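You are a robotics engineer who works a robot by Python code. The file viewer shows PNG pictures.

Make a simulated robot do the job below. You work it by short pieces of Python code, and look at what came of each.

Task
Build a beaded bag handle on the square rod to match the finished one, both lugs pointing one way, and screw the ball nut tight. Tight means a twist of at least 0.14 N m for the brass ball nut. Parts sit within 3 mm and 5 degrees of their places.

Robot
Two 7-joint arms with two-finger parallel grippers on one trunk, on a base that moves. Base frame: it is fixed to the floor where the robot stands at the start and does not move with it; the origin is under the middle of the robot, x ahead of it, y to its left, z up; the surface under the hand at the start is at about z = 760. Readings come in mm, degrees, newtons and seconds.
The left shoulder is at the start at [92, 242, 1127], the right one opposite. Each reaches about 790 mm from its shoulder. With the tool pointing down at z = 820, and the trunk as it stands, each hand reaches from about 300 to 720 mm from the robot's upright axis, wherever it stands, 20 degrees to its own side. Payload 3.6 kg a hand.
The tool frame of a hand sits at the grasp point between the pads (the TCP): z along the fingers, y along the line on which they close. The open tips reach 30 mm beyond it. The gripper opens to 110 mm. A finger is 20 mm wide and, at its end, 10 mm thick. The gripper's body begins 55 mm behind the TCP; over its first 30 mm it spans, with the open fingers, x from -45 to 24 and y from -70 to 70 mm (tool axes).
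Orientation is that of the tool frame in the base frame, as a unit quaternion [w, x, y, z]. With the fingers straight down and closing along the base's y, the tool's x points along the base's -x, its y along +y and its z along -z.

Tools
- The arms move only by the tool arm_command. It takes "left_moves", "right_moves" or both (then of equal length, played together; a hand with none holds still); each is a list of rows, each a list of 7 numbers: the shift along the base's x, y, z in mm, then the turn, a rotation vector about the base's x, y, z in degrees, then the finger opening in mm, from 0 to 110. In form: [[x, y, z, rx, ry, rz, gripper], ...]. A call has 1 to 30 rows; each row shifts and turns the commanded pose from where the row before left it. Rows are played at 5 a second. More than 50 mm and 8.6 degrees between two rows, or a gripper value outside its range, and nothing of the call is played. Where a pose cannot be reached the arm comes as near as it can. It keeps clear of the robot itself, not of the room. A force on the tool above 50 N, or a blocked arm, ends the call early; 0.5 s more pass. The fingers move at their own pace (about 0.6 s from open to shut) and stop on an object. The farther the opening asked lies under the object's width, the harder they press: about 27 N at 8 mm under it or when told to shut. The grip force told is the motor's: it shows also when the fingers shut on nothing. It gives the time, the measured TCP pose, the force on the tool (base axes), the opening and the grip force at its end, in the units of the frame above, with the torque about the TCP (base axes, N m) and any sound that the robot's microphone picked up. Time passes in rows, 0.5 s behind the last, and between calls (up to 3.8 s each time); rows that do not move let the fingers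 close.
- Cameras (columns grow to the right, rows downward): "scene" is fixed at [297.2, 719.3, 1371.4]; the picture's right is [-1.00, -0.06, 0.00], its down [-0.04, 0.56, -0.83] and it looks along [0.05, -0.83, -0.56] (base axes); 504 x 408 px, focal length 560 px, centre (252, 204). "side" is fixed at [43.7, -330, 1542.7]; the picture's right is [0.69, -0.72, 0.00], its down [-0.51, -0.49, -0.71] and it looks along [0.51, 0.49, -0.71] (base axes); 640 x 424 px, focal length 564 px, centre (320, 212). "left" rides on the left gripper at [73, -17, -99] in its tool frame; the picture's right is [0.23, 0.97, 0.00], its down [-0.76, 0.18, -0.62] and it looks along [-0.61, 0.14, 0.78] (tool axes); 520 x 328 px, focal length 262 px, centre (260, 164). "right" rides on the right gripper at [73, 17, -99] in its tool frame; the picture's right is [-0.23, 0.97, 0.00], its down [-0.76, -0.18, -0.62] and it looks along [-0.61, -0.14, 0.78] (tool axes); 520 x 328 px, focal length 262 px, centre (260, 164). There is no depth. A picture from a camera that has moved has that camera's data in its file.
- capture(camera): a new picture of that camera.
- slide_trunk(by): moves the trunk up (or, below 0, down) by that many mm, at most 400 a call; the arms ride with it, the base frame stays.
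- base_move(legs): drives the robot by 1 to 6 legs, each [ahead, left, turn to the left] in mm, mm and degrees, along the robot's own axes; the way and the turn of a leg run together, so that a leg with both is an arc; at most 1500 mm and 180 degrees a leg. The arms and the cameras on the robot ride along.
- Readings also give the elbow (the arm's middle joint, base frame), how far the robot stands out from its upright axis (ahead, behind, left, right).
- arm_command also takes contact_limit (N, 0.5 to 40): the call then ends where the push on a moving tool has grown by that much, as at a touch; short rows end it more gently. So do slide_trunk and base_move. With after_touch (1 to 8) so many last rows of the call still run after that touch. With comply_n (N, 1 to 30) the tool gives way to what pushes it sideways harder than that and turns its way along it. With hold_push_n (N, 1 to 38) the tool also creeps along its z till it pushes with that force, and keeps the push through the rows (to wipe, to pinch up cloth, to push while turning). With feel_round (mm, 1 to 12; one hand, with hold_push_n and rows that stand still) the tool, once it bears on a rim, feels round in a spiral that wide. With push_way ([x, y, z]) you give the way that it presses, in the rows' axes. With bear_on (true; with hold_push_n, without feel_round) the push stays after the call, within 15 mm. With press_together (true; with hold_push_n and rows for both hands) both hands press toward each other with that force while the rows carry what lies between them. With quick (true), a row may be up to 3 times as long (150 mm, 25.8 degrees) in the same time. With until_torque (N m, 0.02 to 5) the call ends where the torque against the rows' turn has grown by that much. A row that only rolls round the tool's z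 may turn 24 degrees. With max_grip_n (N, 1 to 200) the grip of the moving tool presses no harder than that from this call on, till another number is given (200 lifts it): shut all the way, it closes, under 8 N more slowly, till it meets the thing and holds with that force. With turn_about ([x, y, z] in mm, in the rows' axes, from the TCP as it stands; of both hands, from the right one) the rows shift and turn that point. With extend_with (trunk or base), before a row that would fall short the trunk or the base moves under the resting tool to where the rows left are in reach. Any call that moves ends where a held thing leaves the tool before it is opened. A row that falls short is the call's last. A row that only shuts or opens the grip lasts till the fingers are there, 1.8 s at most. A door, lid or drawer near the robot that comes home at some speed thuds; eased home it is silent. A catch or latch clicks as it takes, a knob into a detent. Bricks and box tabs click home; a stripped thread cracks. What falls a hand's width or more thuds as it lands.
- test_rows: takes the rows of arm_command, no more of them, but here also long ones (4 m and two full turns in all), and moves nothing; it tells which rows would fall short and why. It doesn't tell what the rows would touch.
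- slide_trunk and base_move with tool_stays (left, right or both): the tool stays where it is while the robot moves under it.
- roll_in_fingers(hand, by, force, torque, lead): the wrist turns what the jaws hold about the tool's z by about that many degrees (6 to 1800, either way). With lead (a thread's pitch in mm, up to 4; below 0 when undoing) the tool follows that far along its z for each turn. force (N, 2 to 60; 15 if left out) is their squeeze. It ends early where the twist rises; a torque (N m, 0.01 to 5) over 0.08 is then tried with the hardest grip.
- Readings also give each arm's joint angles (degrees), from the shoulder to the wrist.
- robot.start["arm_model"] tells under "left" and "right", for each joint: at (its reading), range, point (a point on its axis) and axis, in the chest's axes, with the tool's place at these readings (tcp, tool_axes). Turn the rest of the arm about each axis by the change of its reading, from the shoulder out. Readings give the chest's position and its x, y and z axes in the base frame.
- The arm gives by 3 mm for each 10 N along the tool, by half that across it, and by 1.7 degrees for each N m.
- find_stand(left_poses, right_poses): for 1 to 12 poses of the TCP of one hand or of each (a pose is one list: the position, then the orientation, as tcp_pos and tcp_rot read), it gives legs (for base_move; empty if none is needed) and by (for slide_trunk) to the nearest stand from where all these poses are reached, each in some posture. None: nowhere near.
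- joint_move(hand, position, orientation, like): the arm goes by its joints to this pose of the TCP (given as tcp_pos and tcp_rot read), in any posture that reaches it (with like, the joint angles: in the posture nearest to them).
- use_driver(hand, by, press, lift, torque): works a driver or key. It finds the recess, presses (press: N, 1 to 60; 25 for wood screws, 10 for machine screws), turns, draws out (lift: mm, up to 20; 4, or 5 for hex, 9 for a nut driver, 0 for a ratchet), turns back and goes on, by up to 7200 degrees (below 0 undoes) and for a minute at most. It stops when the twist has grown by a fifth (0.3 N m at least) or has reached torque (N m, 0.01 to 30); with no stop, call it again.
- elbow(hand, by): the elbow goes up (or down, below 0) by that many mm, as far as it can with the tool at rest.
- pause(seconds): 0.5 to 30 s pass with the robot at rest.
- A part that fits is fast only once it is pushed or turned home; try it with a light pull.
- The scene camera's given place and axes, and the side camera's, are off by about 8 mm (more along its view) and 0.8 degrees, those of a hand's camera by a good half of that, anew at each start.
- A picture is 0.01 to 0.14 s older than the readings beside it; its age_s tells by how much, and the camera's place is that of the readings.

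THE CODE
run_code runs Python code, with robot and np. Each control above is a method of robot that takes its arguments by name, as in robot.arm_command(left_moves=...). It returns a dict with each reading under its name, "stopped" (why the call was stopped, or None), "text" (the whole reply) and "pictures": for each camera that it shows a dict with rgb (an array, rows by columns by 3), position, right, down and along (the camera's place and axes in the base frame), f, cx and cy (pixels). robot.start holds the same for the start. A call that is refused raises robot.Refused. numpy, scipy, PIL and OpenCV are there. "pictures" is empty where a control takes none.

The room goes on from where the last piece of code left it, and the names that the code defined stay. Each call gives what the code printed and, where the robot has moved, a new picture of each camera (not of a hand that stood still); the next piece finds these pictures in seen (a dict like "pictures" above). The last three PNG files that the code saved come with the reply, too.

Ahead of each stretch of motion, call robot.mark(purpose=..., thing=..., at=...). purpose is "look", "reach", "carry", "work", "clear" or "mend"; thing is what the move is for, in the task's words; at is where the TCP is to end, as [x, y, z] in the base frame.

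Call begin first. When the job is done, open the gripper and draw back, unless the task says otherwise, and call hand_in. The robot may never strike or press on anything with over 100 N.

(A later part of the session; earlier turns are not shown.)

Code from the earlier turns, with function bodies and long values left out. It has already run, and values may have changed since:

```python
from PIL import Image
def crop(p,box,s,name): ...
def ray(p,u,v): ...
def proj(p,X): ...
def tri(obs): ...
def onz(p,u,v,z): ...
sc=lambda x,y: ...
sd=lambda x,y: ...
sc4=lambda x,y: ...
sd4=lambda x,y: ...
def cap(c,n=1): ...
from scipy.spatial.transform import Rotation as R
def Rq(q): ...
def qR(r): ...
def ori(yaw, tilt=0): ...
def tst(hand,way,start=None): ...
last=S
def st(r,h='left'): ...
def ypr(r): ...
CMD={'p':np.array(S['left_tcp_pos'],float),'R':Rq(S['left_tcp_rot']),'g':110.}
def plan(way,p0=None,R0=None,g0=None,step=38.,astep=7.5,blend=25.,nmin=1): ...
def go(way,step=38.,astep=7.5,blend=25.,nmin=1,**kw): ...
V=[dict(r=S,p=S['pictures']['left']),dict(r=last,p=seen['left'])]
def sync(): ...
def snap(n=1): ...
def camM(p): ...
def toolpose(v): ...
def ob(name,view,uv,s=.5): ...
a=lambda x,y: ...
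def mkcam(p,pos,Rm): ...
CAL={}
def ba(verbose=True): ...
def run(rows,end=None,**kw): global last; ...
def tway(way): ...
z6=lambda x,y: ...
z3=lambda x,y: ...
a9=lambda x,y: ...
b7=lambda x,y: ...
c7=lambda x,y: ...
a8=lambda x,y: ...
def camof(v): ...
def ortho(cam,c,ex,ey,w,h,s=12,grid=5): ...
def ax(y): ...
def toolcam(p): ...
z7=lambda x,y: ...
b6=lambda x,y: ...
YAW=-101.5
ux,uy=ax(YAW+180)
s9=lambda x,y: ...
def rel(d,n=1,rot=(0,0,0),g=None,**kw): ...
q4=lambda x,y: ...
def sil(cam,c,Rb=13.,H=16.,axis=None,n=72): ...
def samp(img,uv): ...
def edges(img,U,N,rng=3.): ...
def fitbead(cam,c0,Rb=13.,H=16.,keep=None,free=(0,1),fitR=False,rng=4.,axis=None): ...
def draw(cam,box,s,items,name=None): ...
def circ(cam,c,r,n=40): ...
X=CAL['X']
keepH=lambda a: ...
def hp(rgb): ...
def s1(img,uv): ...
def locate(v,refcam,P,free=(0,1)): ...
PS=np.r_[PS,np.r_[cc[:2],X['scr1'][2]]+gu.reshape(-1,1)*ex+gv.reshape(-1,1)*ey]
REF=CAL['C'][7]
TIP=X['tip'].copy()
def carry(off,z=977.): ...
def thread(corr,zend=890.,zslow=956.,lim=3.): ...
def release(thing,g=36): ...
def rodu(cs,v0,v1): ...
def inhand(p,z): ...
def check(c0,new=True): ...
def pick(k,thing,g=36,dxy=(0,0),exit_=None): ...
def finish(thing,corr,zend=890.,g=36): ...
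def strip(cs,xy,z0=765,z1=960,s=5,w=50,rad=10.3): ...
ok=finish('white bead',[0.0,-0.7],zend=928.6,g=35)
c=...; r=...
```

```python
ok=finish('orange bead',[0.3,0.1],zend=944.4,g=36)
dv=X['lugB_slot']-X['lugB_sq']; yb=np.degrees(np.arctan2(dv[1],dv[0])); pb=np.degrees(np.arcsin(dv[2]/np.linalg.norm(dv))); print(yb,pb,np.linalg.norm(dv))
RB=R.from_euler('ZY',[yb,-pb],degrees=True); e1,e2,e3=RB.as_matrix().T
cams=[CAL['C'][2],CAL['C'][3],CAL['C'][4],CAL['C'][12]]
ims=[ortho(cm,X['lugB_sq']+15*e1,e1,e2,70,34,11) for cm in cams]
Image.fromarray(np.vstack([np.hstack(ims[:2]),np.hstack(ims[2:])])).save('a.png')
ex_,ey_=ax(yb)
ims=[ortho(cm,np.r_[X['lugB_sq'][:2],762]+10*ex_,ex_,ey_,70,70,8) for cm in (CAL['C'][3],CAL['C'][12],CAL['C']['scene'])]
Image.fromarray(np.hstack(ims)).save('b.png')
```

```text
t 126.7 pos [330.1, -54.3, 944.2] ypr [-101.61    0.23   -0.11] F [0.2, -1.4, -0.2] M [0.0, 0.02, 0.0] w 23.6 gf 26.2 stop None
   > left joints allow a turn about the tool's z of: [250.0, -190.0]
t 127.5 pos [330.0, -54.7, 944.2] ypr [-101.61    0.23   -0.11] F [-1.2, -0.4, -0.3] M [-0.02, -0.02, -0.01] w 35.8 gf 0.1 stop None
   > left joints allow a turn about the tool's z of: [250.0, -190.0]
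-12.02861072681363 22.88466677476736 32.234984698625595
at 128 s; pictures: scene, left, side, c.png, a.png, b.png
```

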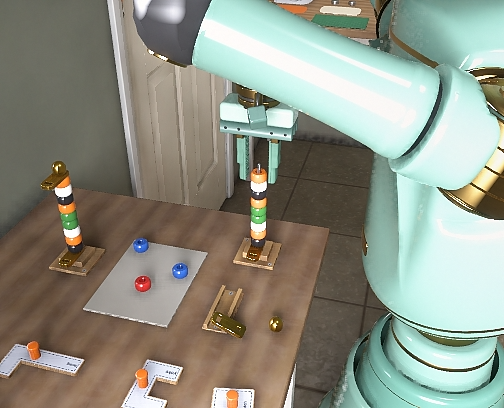

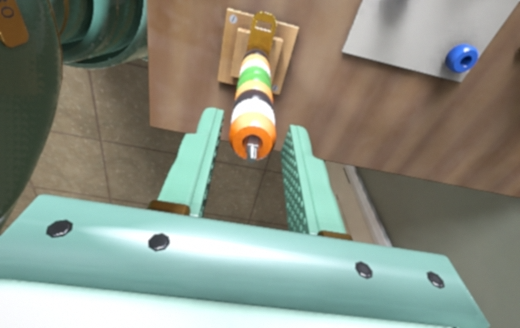

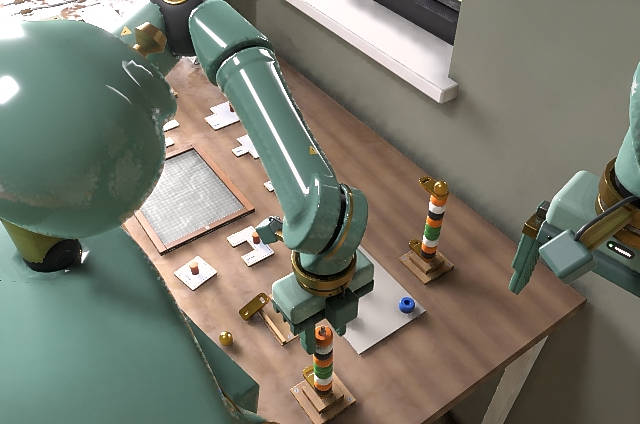

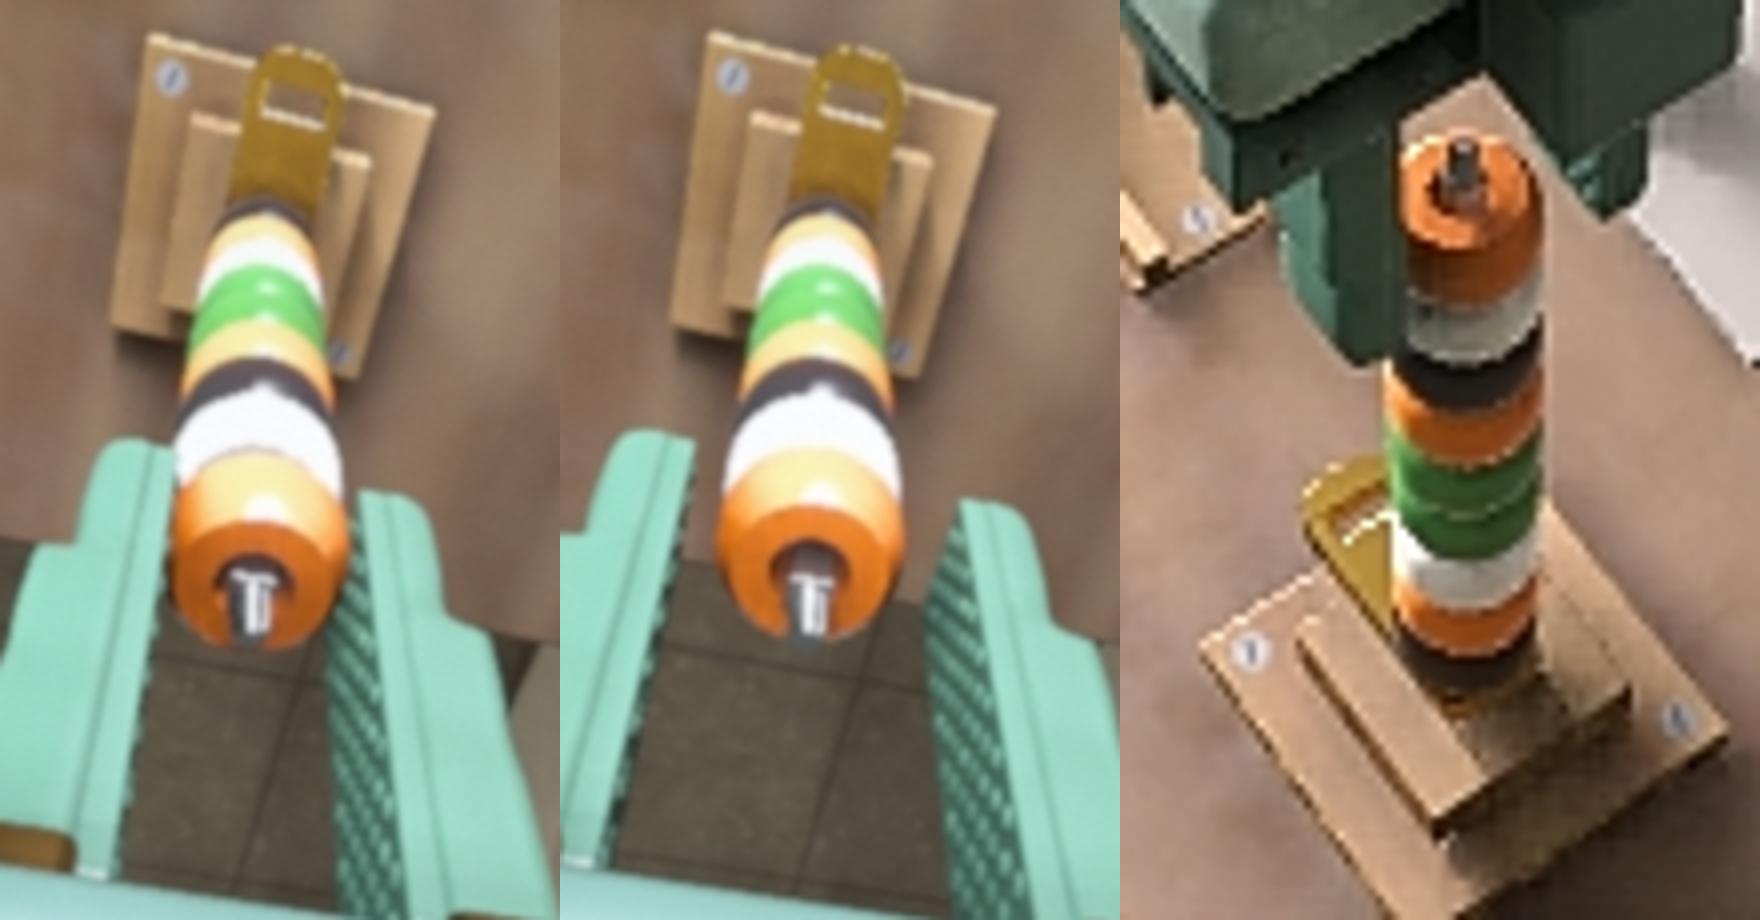

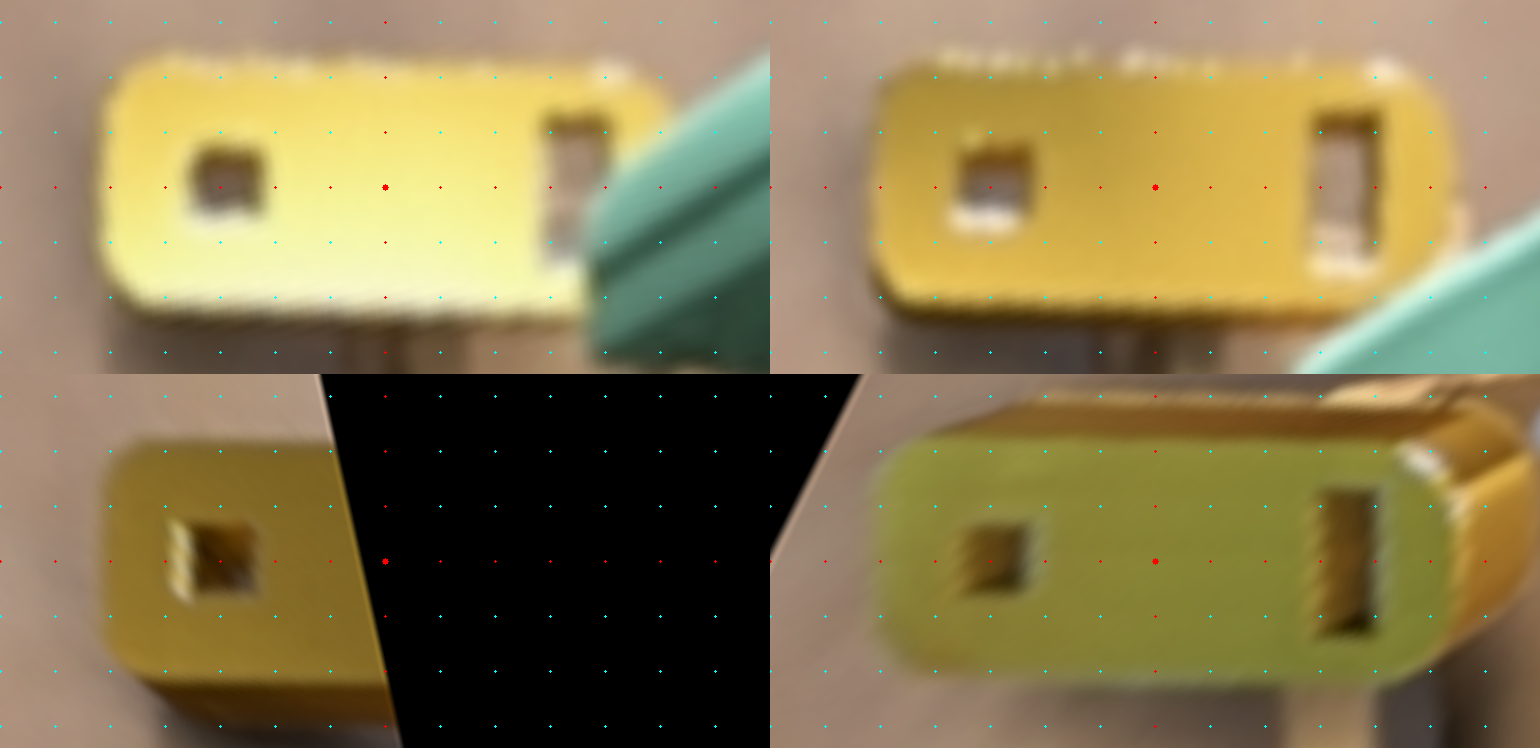

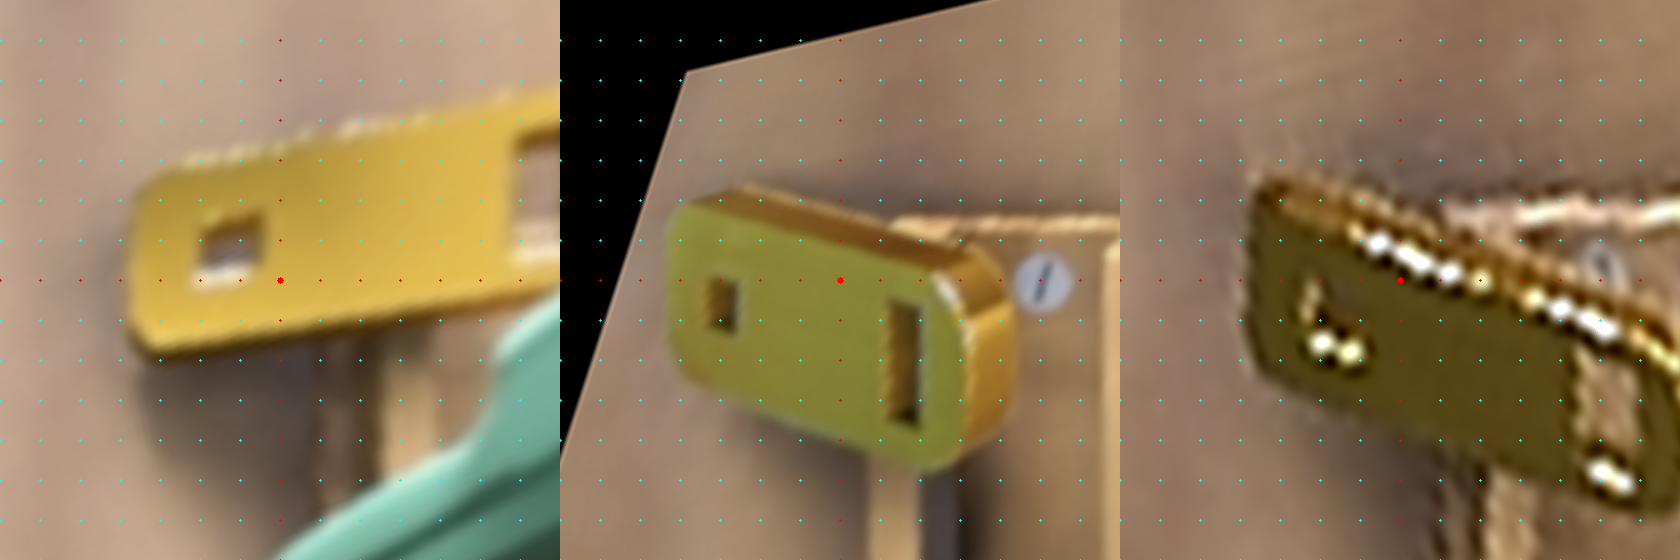

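```python
YB=-12.3-180; hB=X['lugB_sq'].copy()
for tl in (-23,-18,-14,-10,-5,0):
    Rp=ori(YB,tl); zt=Rp.apply([0,0,1]); g=hB-zt*26; Rr=ori(YAW,23+tl); zr=Rr.apply([0,0,1]); tp=np.r_[TIP[:2],950]-zr*26
    print(tl,g.round(1),tway([(CMD['p']+np.r_[40*ux[:2],4],ori(YAW),36),(g-zt*45,Rp,36),(g,Rp,36),(g+[0,0,50],Rp,20),(tp+np.r_[50*ux[:2],10],Rr,20),(tp,Rr,20),(tp-[0,0,18],Rr,20)]))
print(last['text'])
```

```text
-23 [336.2 136.8 792.5] left hand would fall short: row 2, 4, 5 (row 2: joint 4 at its end (1 is at the shoulder); short by 53.0 mm and 25.0 degrees; another posture of the arm reaches the last pose; with extend_with the robot looks for a place from which the rows are in reach)
-18 [338.3 136.4 793.3] left hand would fall short: row 2, 4 (row 2: joint 4 at its end (1 is at the shoulder); short by 33.0 mm and 15.0 degrees; another posture of the arm reaches the last pose; with extend_with the robot looks for a place from which the rows are in reach)
-14 [340.  136.  793.8] every row is in reach
-10 [341.7 135.6 794.2] every row is in reach
-5 [343.9 135.2 794.4] every row is in reach
0 [346.1 134.7 794.5] every row is in reach
clock: 127.5
left_tcp_pos: [330.0, -54.7, 944.2]
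left_tcp_rot: [-0.002, 0.775, 0.632, 0.001]
left_force: [-1.2, -0.4, -0.3]
left_mean force: [0.16, 0.07, 0.03]
left_moment: [-0.02, -0.02, -0.01]
left_grip_width: 35.8
left_gripper_force: 0.1
left_joint angles: [124.2, -1.0, -106.4, 113.1, 128.3, -79.0, 28.2]
left_elbow: [381.5, 209.5, 1241.1]
right_tcp_pos: [397.4, -296.1, 1152.1]
right_tcp_rot: [0.0, 0.0, 1.0, 0.001]
right_force: [0.9, -0.5, 0.6]
right_mean force: [-0.06, 0.07, 0.24]
right_moment: [0.02, 0.01, 0.03]
right_grip_width: 109.7
right_gripper_force: 0.1
right_joint angles: [169.0, 55.9, -130.8, 114.1, -91.6, 116.7, -172.3]
right_elbow: [182.3, -488.2, 1301.7]
left joints allow a turn about the tool's z of: [250.0, -190.0]
trunk travel left (down, up): [-248.0, 515.0]
robot x, y, heading: [-0.5, -0.4, 0.2]
stands out: [453.0, 315.0, 300.0, 565.0]
chest position: [72.6, 0.6, 1133.7]
chest axes: [[0.9797, 0.0, -0.2005], [0.0, 1.0, 0.0002], [0.2005, -0.0002, 0.9797]]
at 128 s; pictures: scene, side
```

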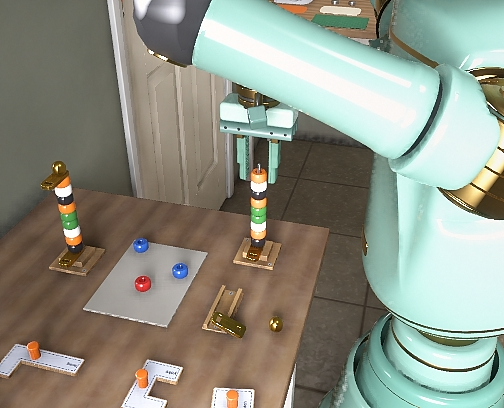

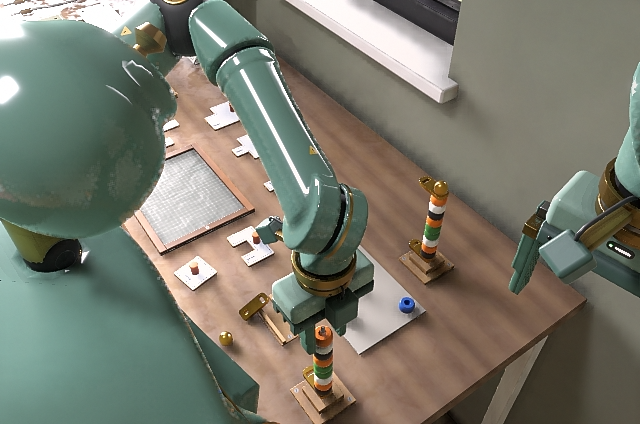

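```python
TL=-11.; Rp=ori(YB,TL); zt=Rp.apply([0,0,1]); HT=np.array([-1,-.3,25.8])
gB=hB-Rp.apply(HT); print(gB)
robot.mark(purpose='reach',thing='second lug',at=[float(q) for q in gB])
pre=gB-zt*24+[-0.3,0.5,0]
rows,end=plan([(CMD['p']+np.r_[38*ux[:2],4],ori(YAW),36),((342,75,905),ori(-145,-2),36),(pre-zt*18,ori(YB+4,TL+1),36),(pre,Rp,36)],step=34,astep=8,blend=12)
t=robot.test_rows(left_moves=rows)['text']; print(len(rows),t); assert t.startswith('every')
r=run(rows,end); print(r['left_joint angles'])
p=snap(3); cam=camof(V[-1])
Image.fromarray(ortho(cam,hB+15*e1,e1,e2,70,44,14)).save('a.png'); crop(p,(170,20,350,190),6,'b.png')
```

```text
[342.2170258  135.2175597  794.06267967]
14 every row is in reach
t 130.9 pos [337.0, 136.0, 817.8] ypr [ 1.6766e+02  1.1070e+01 -4.0000e-02] F [0.7, 1.0, -0.2] M [0.0, 0.0, 0.0] w 35.8 gf 0.0 stop None
   > left joints allow a turn about the tool's z of: [130.0, -230.0]
[98.4, 37.7, -118.6, 139.6, 78.6, -88.0, -56.7]
at 131 s; pictures: scene, left, side, a.png, b.png
```

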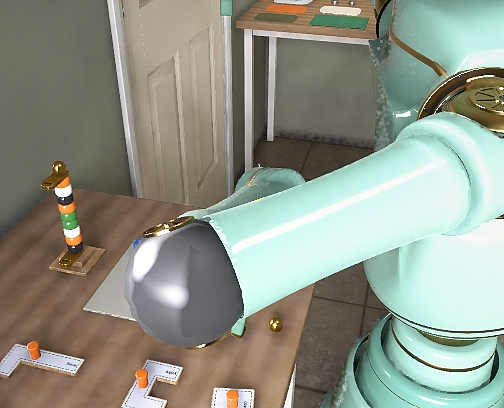

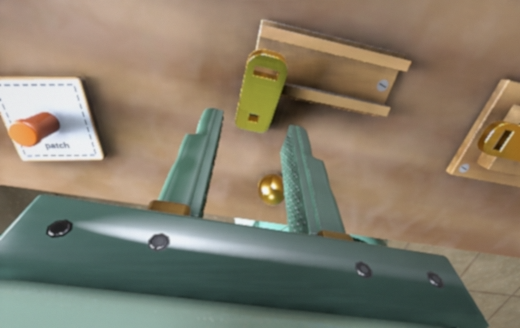

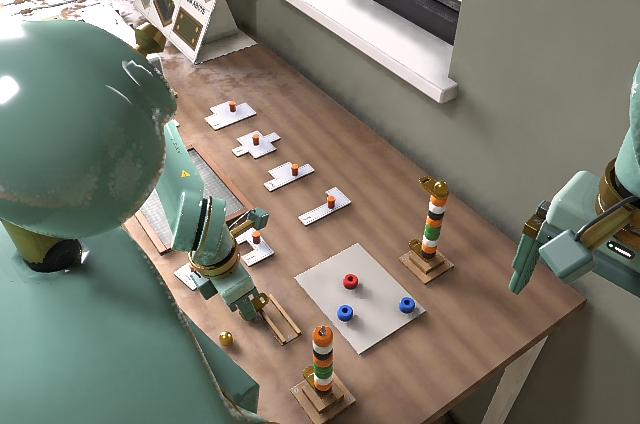

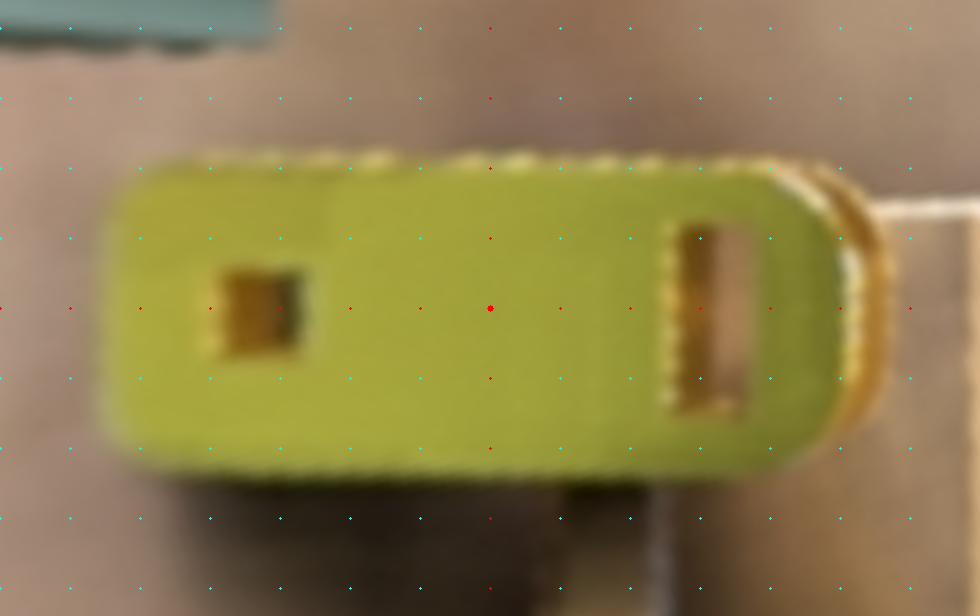

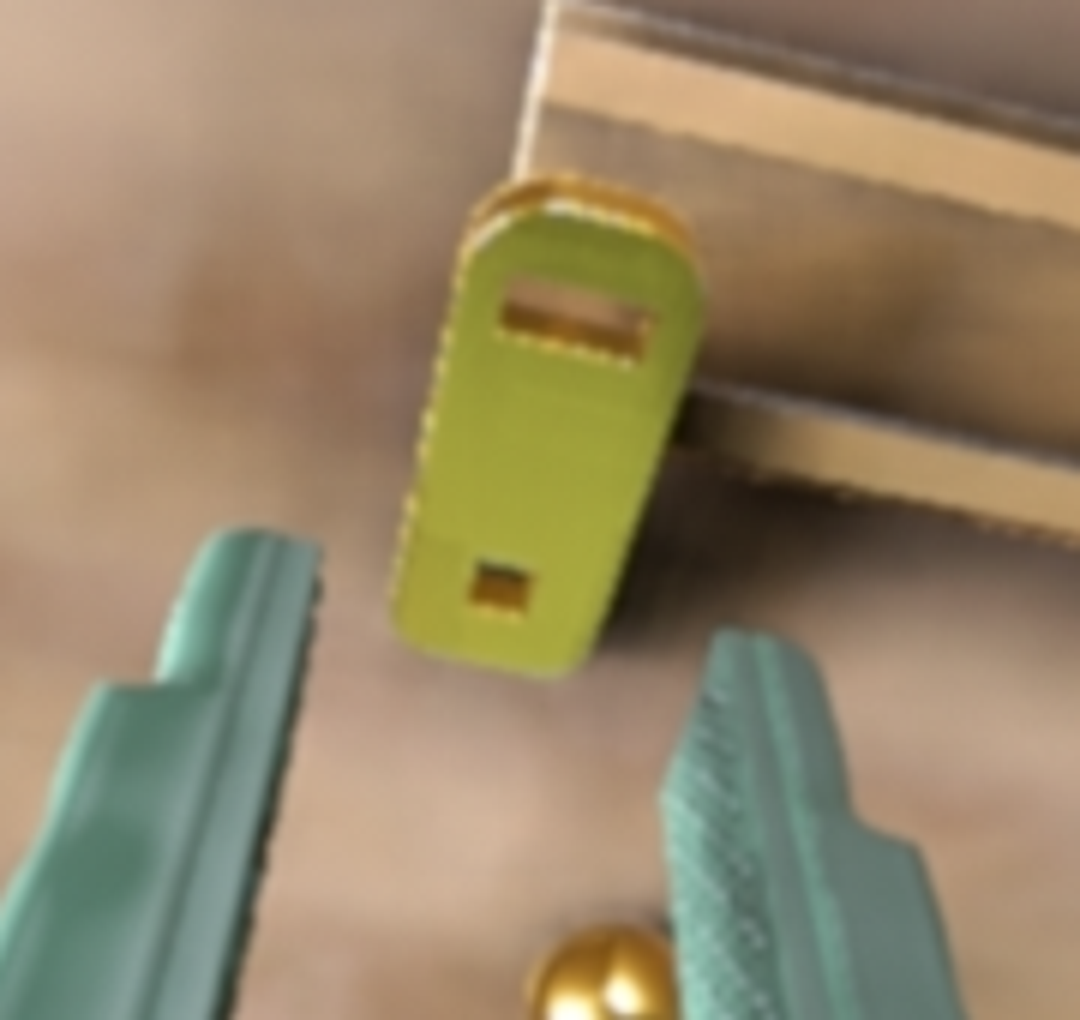

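```python
i=len(V)-1
print('scr3 pred',proj(cam,X['scr3']),'scr1',proj(cam,X['scr1']),'ball',proj(cam,X['ball']))
crop(p,(365,70,485,190),6,'b.png')
t,Rt=toolpose(V[-1]); hs=onz(cam,170+501/6,20+589/6,768.8); print('hole',hs,hB)
d=hs-Rt.apply(HT)-t; print(d)
rows=[[*map(float,d*a),0,0,0,36] for a in (.4,.35,.25)]+[[0,0,0,0,0,0,36],[0,0,0,0,0,0,0],[0,0,0,0,0,0,0]]
r=run(rows,(CMD['p']+d,CMD['R'],0))
p=snap(3); crop(p,(170,30,350,200),7,'a.png')
```

```text
scr3 pred [382.2177922   83.27908189] scr1 [463.14869851 166.8350545 ] ball [270.76853888 187.4602551 ]
hole [344.98475361 134.57433165 768.8       ] [346.1317108  134.67106845 768.54588934]
[  4.05789044  -0.86105256 -23.48547561]
t 132.5 pos [342.3, 135.6, 793.0] ypr [1.679e+02 1.097e+01 1.100e-01] F [-0.5, 0.0, 2.0] M [-0.04, -0.04, 0.01] w 21.5 gf 26.8 stop None
   > left joints allow a turn about the tool's z of: [130.0, -230.0]
at 133 s; pictures: scene, left, side, b.png, a.png
```

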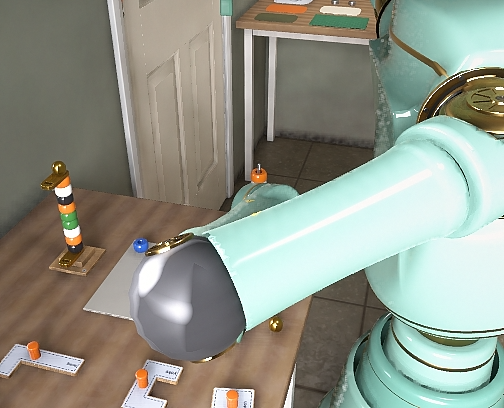

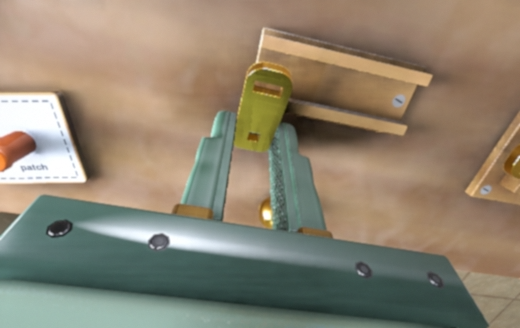

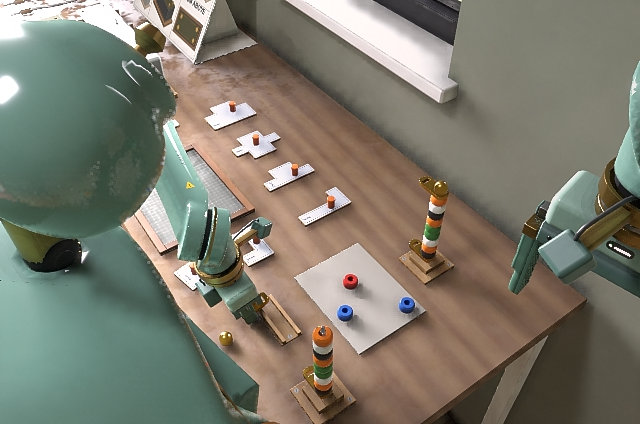

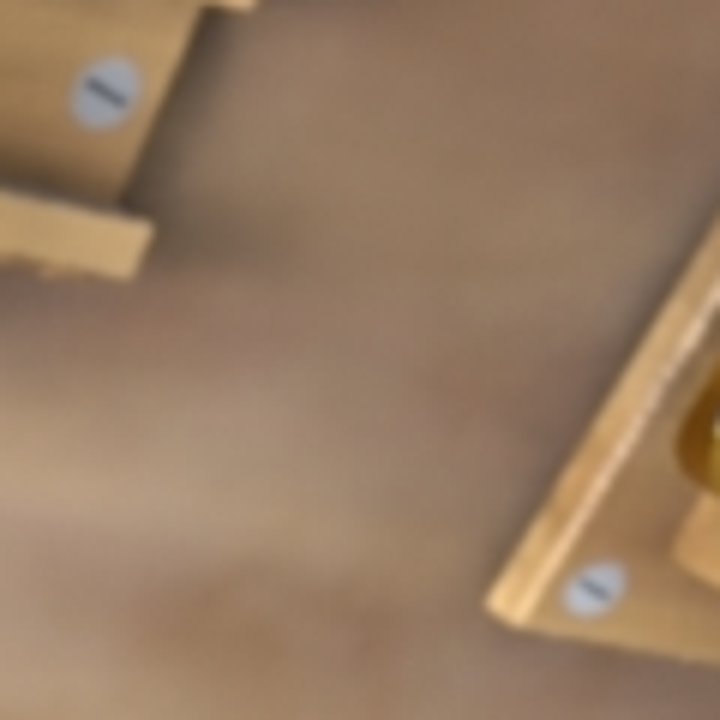

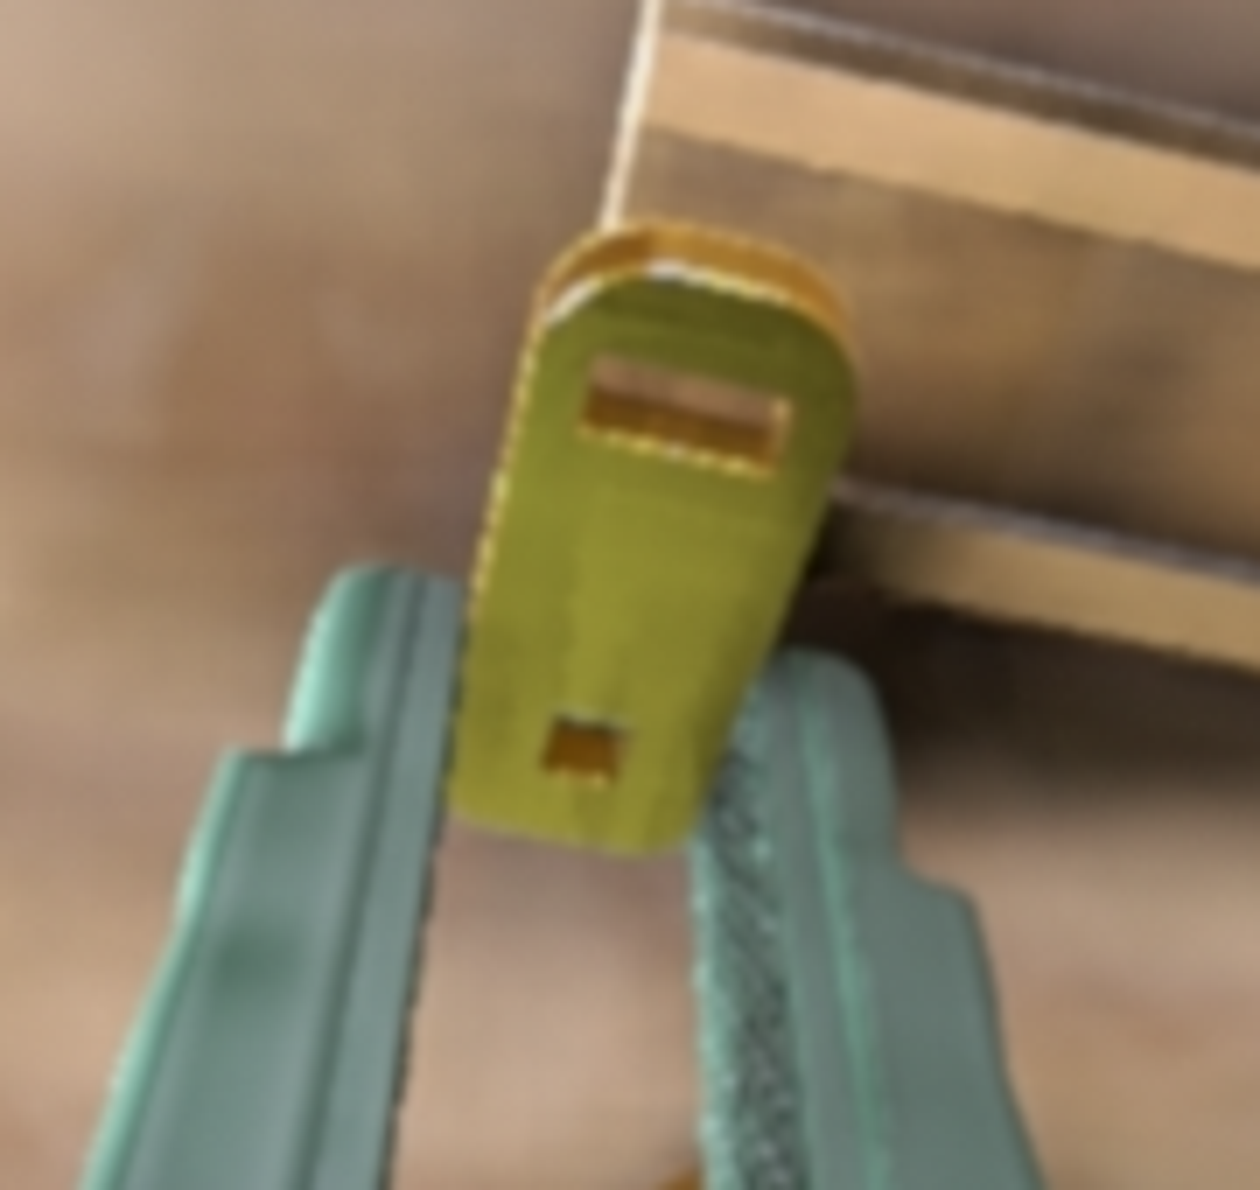

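```python
tc=toolcam(p)
from scipy.optimize import brentq
hA=onz(tc,*z7(582,608),26.2); LA=np.linalg.norm(onz(tc,*z7(678,232),26.2)-hA)
def lugpose(huv,suv,zh):
    h=onz(tc,*huv,zh); zs=brentq(lambda z:np.linalg.norm(onz(tc,*suv,z)-h)-LA,5,30); s=onz(tc,*suv,zs); dv=s-h
    return h,np.degrees(np.arctan2(-dv[2],dv[0])),np.degrees(np.arctan2(dv[1],dv[0]))
for zh in (24.5,25.5,26.5): print(LA,lugpose((253.3,136.7),(268,89.1),zh))
HB=onz(tc,253.3,136.7,25.5); Rr=ori(YAW,12.)
tgt=np.r_[TIP[:2]+36*ux[:2],953.]-Rr.apply(HB); print(tgt)
robot.mark(purpose='carry',thing='second lug',at=[float(q) for q in np.r_[TIP[:2],932.5]-Rr.apply(HB)])
rows,end=plan([(CMD['p']+[-2,0,40],ori(YB+2,TL+1),0),((342,75,945),ori(-140,3),0),(tgt+np.r_[14*ux[:2],4],ori(YAW-3,11.5),0),(tgt,Rr,0)],step=34,astep=7.5,blend=12)
t=robot.test_rows(left_moves=rows)['text']; print(len(rows),t); assert t.startswith('every')
r=run(rows,end); print(r['left_joint angles'])
p=snap(3); crop(p,(170,30,350,200),7,'a.png')
Ps=cap('side',4); crop(Ps,(290,285,345,345),18,'b.png')
Pc=cap('scene',4); crop(Pc,(225,135,285,195),15,'c.png')
```

```text
31.5948496466869 (array([ 0.74460875, -0.39216231, 24.5       ]), np.float64(12.109567887727014), np.float64(0.8419722207443702))
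31.5948496466869 (array([ 0.12124886, -0.28013504, 25.5       ]), np.float64(11.396408551046676), np.float64(0.9460375603109282))
31.5948496466869 (array([-0.50211102, -0.16810776, 26.5       ]), np.float64(10.668825321649555), np.float64(1.0516647023839358))
[336.76277949 -12.40320906 977.96797288]
15 every row is in reach
t 136.0 pos [336.3, -11.7, 977.5] ypr [-1.0168e+02 -1.1910e+01  8.0000e-02] F [0.3, -0.4, -0.7] M [-0.01, 0.01, 0.0] w 21.5 gf 27.5 stop None
   > left joints allow a turn about the tool's z of: [240.0, -200.0]
[126.2, 16.1, -105.1, 124.2, 124.9, -69.2, 19.7]
at 136 s; pictures: scene, left, side, a.png, b.png, c.png
```

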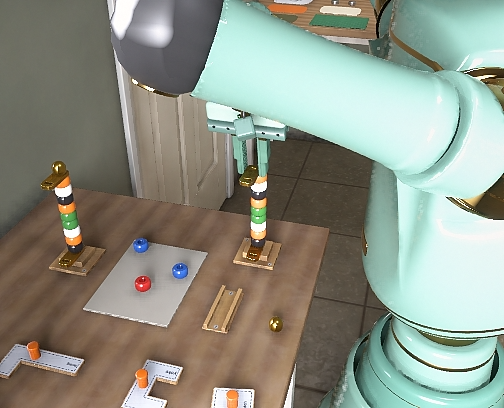

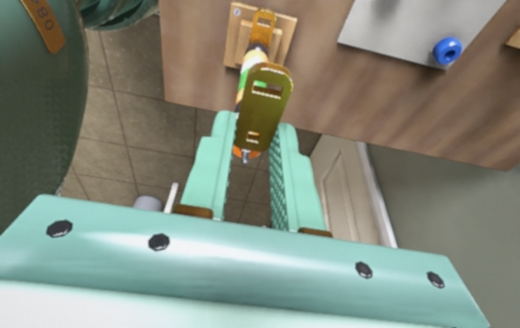

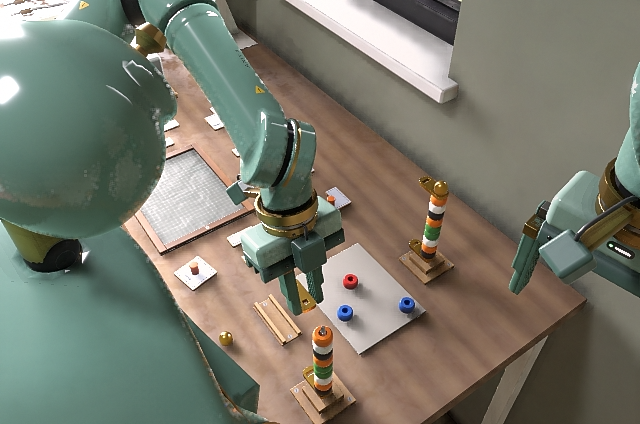

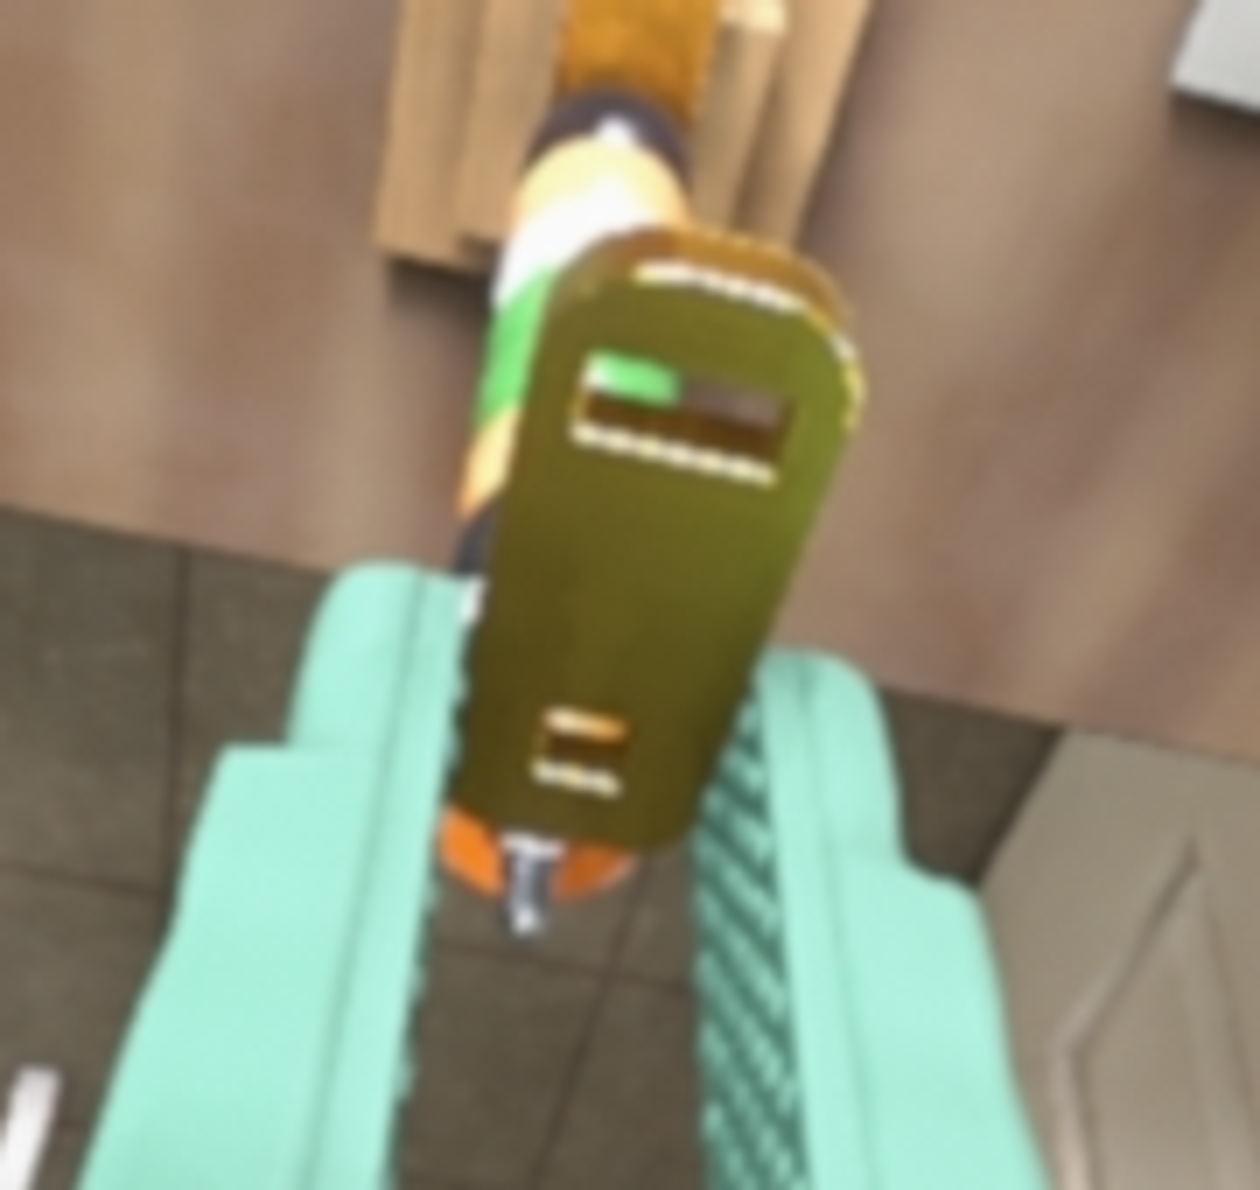

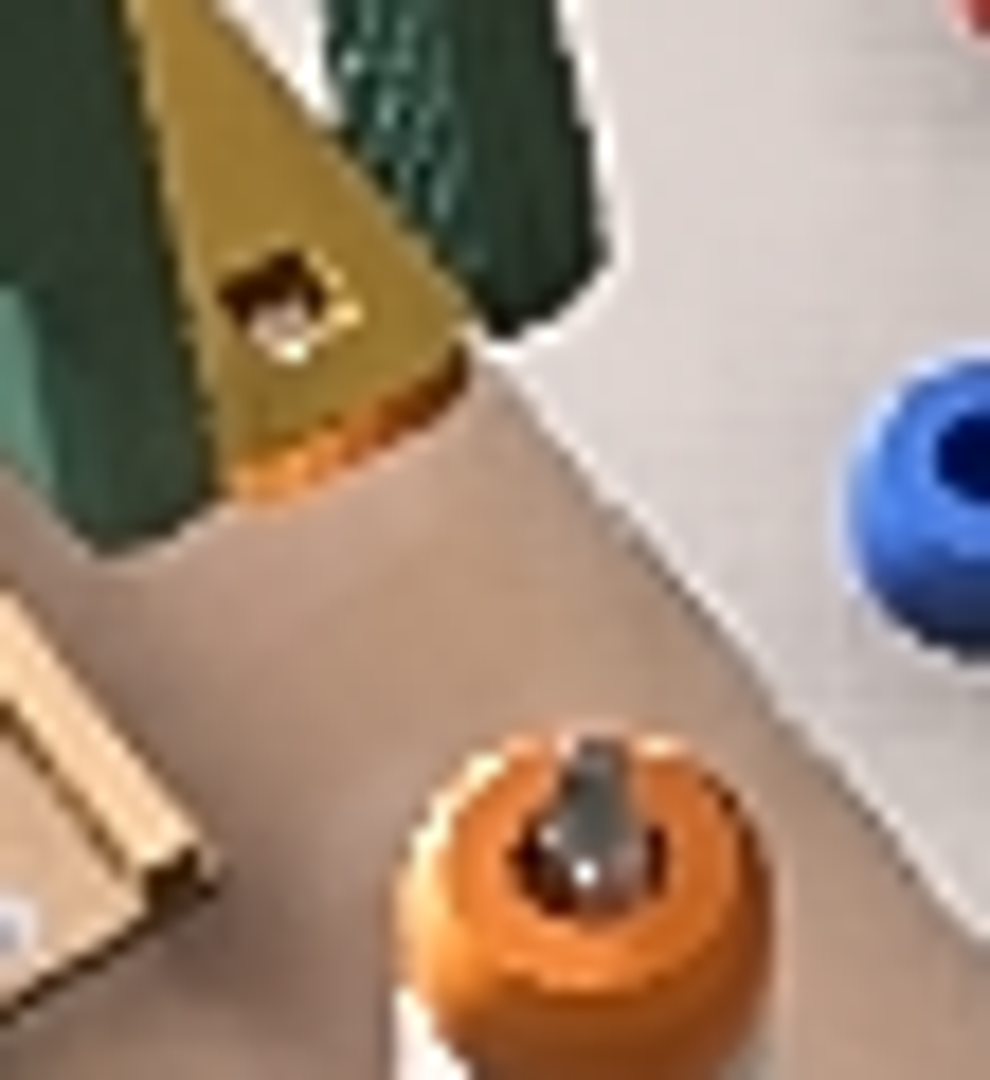

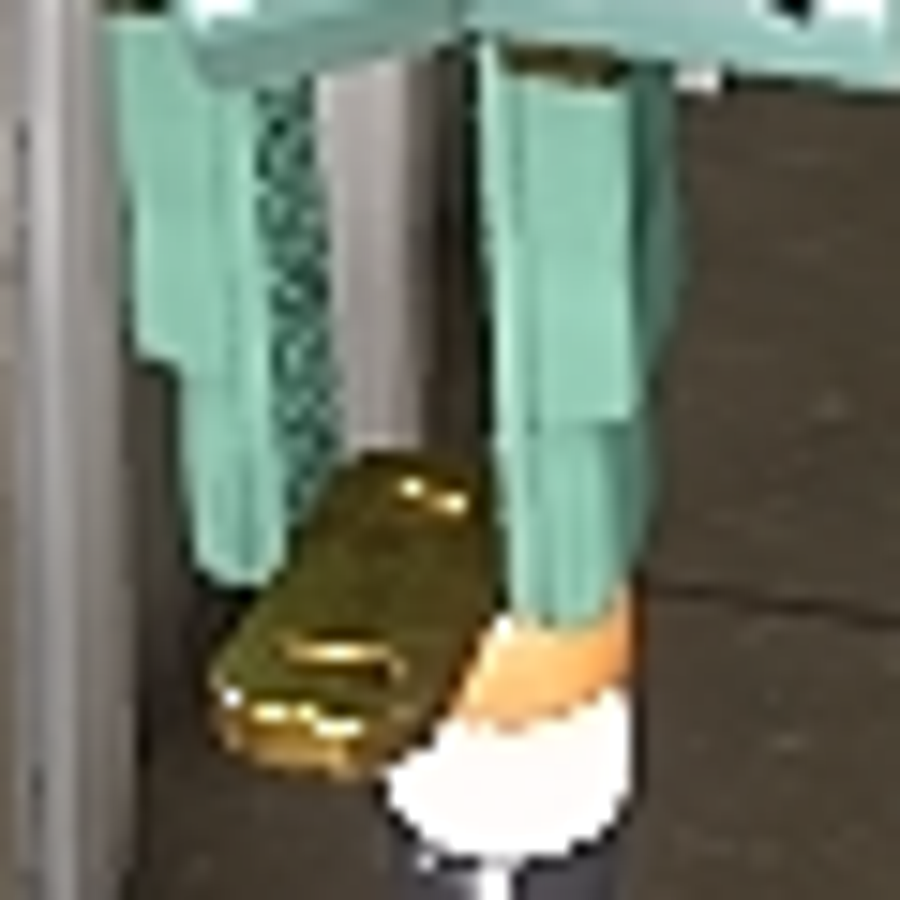

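```python
y7=lambda x,y:(170+x/7,30+y/7); s18=lambda x,y:(290+x/18,285+y/18)
d,q=locate(V[-1],REF,PS); cam=camof(V[-1]); cam['position']=cam['position']+d; cs=CAL['C']['side']; print(d,q)
hole,r1=tri([(cam,*y7(583,749)),(cs,*s18(285,303))]); tip,r2=tri([(cam,*y7(522,920)),(cs,*s18(594,765))])
print(hole,r1,tip,r2,TIP,'delta',tip-hole)
t,Rt=toolpose(V[-1]); hT=Rt.inv().apply(hole-t-d); print('hole in tool',hT,lugpose(y7(583,749),y7(684,414),hT[2]),ypr(Rt))
ims=[ortho(cam,hole+15*ux,ux,uy,70,34,12),ortho(CAL['C'][7],X['hole7']+15*ux,ux,uy,70,34,12)]
Image.fromarray(np.vstack(ims)).save('a.png')
# stand / rod heading from the lower lug
ims=[ortho(camof(V[11]),np.r_[TIP[:2],783]+15*ux,ux,uy,70,50,12)]
Image.fromarray(np.vstack(ims)).save('b.png')
```

```text
[-0.867567    0.77024092  0.        ] 0.969453368387615
[334.42081029 -17.11762476 951.78054556] [array([0.6, 0.3]), array([-0.2,  0.1])] [327.47402245 -53.09390737 939.41516928] [array([0.4, 0.2]), array([-0.2,  0.1])] [328.27766893 -52.70374407 938.81686244] delta [ -6.94678785 -35.97628261 -12.36537629]
hole in tool [-0.79711072  0.20593925 26.45988667] (array([-0.67250126, -0.13897538, 26.45988667]), np.float64(10.242575731802695), np.float64(0.8065755907128055)) [-101.72101151  -11.96312136    0.13116836]
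at 136 s; pictures: a.png, b.png
```

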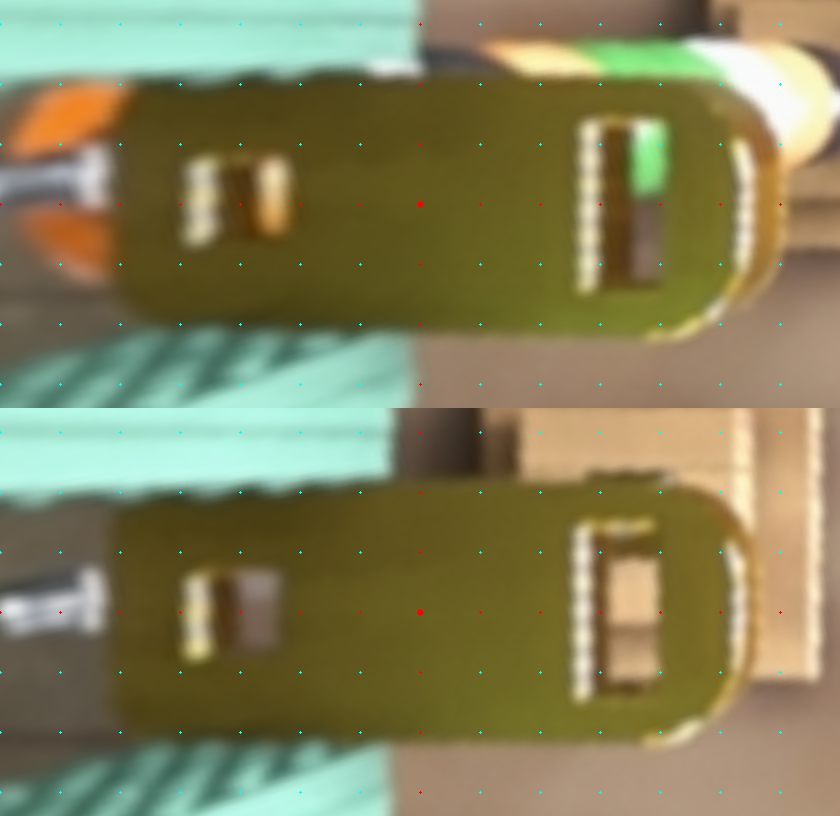

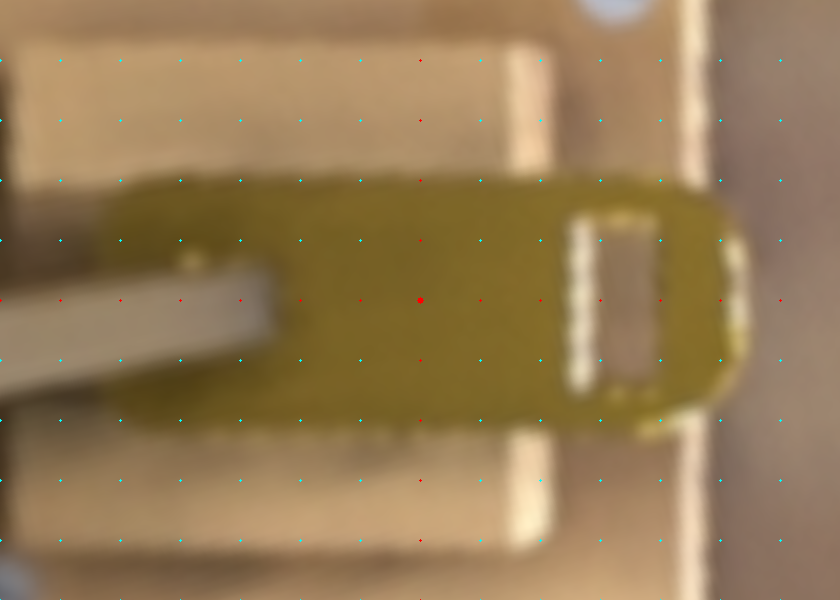

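```python
Rn=ori(YAW+1.0,11.2); hT=np.array([-0.7,-0.2,26.3])
dd=(tip-hole)*[1,1,0]+[0,0,-4.3]+CMD['R'].apply(hT)-Rn.apply(hT)
r=rel(dd,3,rot=(Rn*CMD['R'].inv()).as_rotvec(degrees=True))
p=snap(3); 
d,q=locate(V[-1],REF,PS); cam=camof(V[-1]); cam['position']=cam['position']+d; t,Rt=toolpose(V[-1]); hw=t+d+Rt.apply(hT); print(d,q,hw,hw-tip)
crop(p,(225,105,285,165),15,'a.png')
cs=dict(CAL['C']['side']); cs['rgb']=cap('side',4)['rgb']
draw(cs,(300,302,345,347),20,[(proj(cs,hw+np.array([[a_,b_,0] for a_ in (-3.3,0,3.3) for b_ in (-3.3,0,3.3)])@np.stack([ux,uy,[0,0,1]])),(0,255,0)),(proj(cs,tip+np.outer(np.arange(-10,12,2),[0,0,1])),(255,0,0))],'b.png');
```

```text
t 137.0 pos [329.6, -48.9, 974.4] ypr [-100.54  -11.07    0.21] F [-0.2, -0.1, -0.4] M [0.0, 0.01, -0.02] w 21.5 gf 27.0 stop None
   > left joints allow a turn about the tool's z of: [250.0, -190.0]
[-0.35990687  4.80976938  0.        ] 0.4179446186871756 [328.06660623 -49.65921076 948.71285558] [0.59258379 3.4346966  9.2976863 ]
at 137 s; pictures: scene, left, side, a.png, b.png
```

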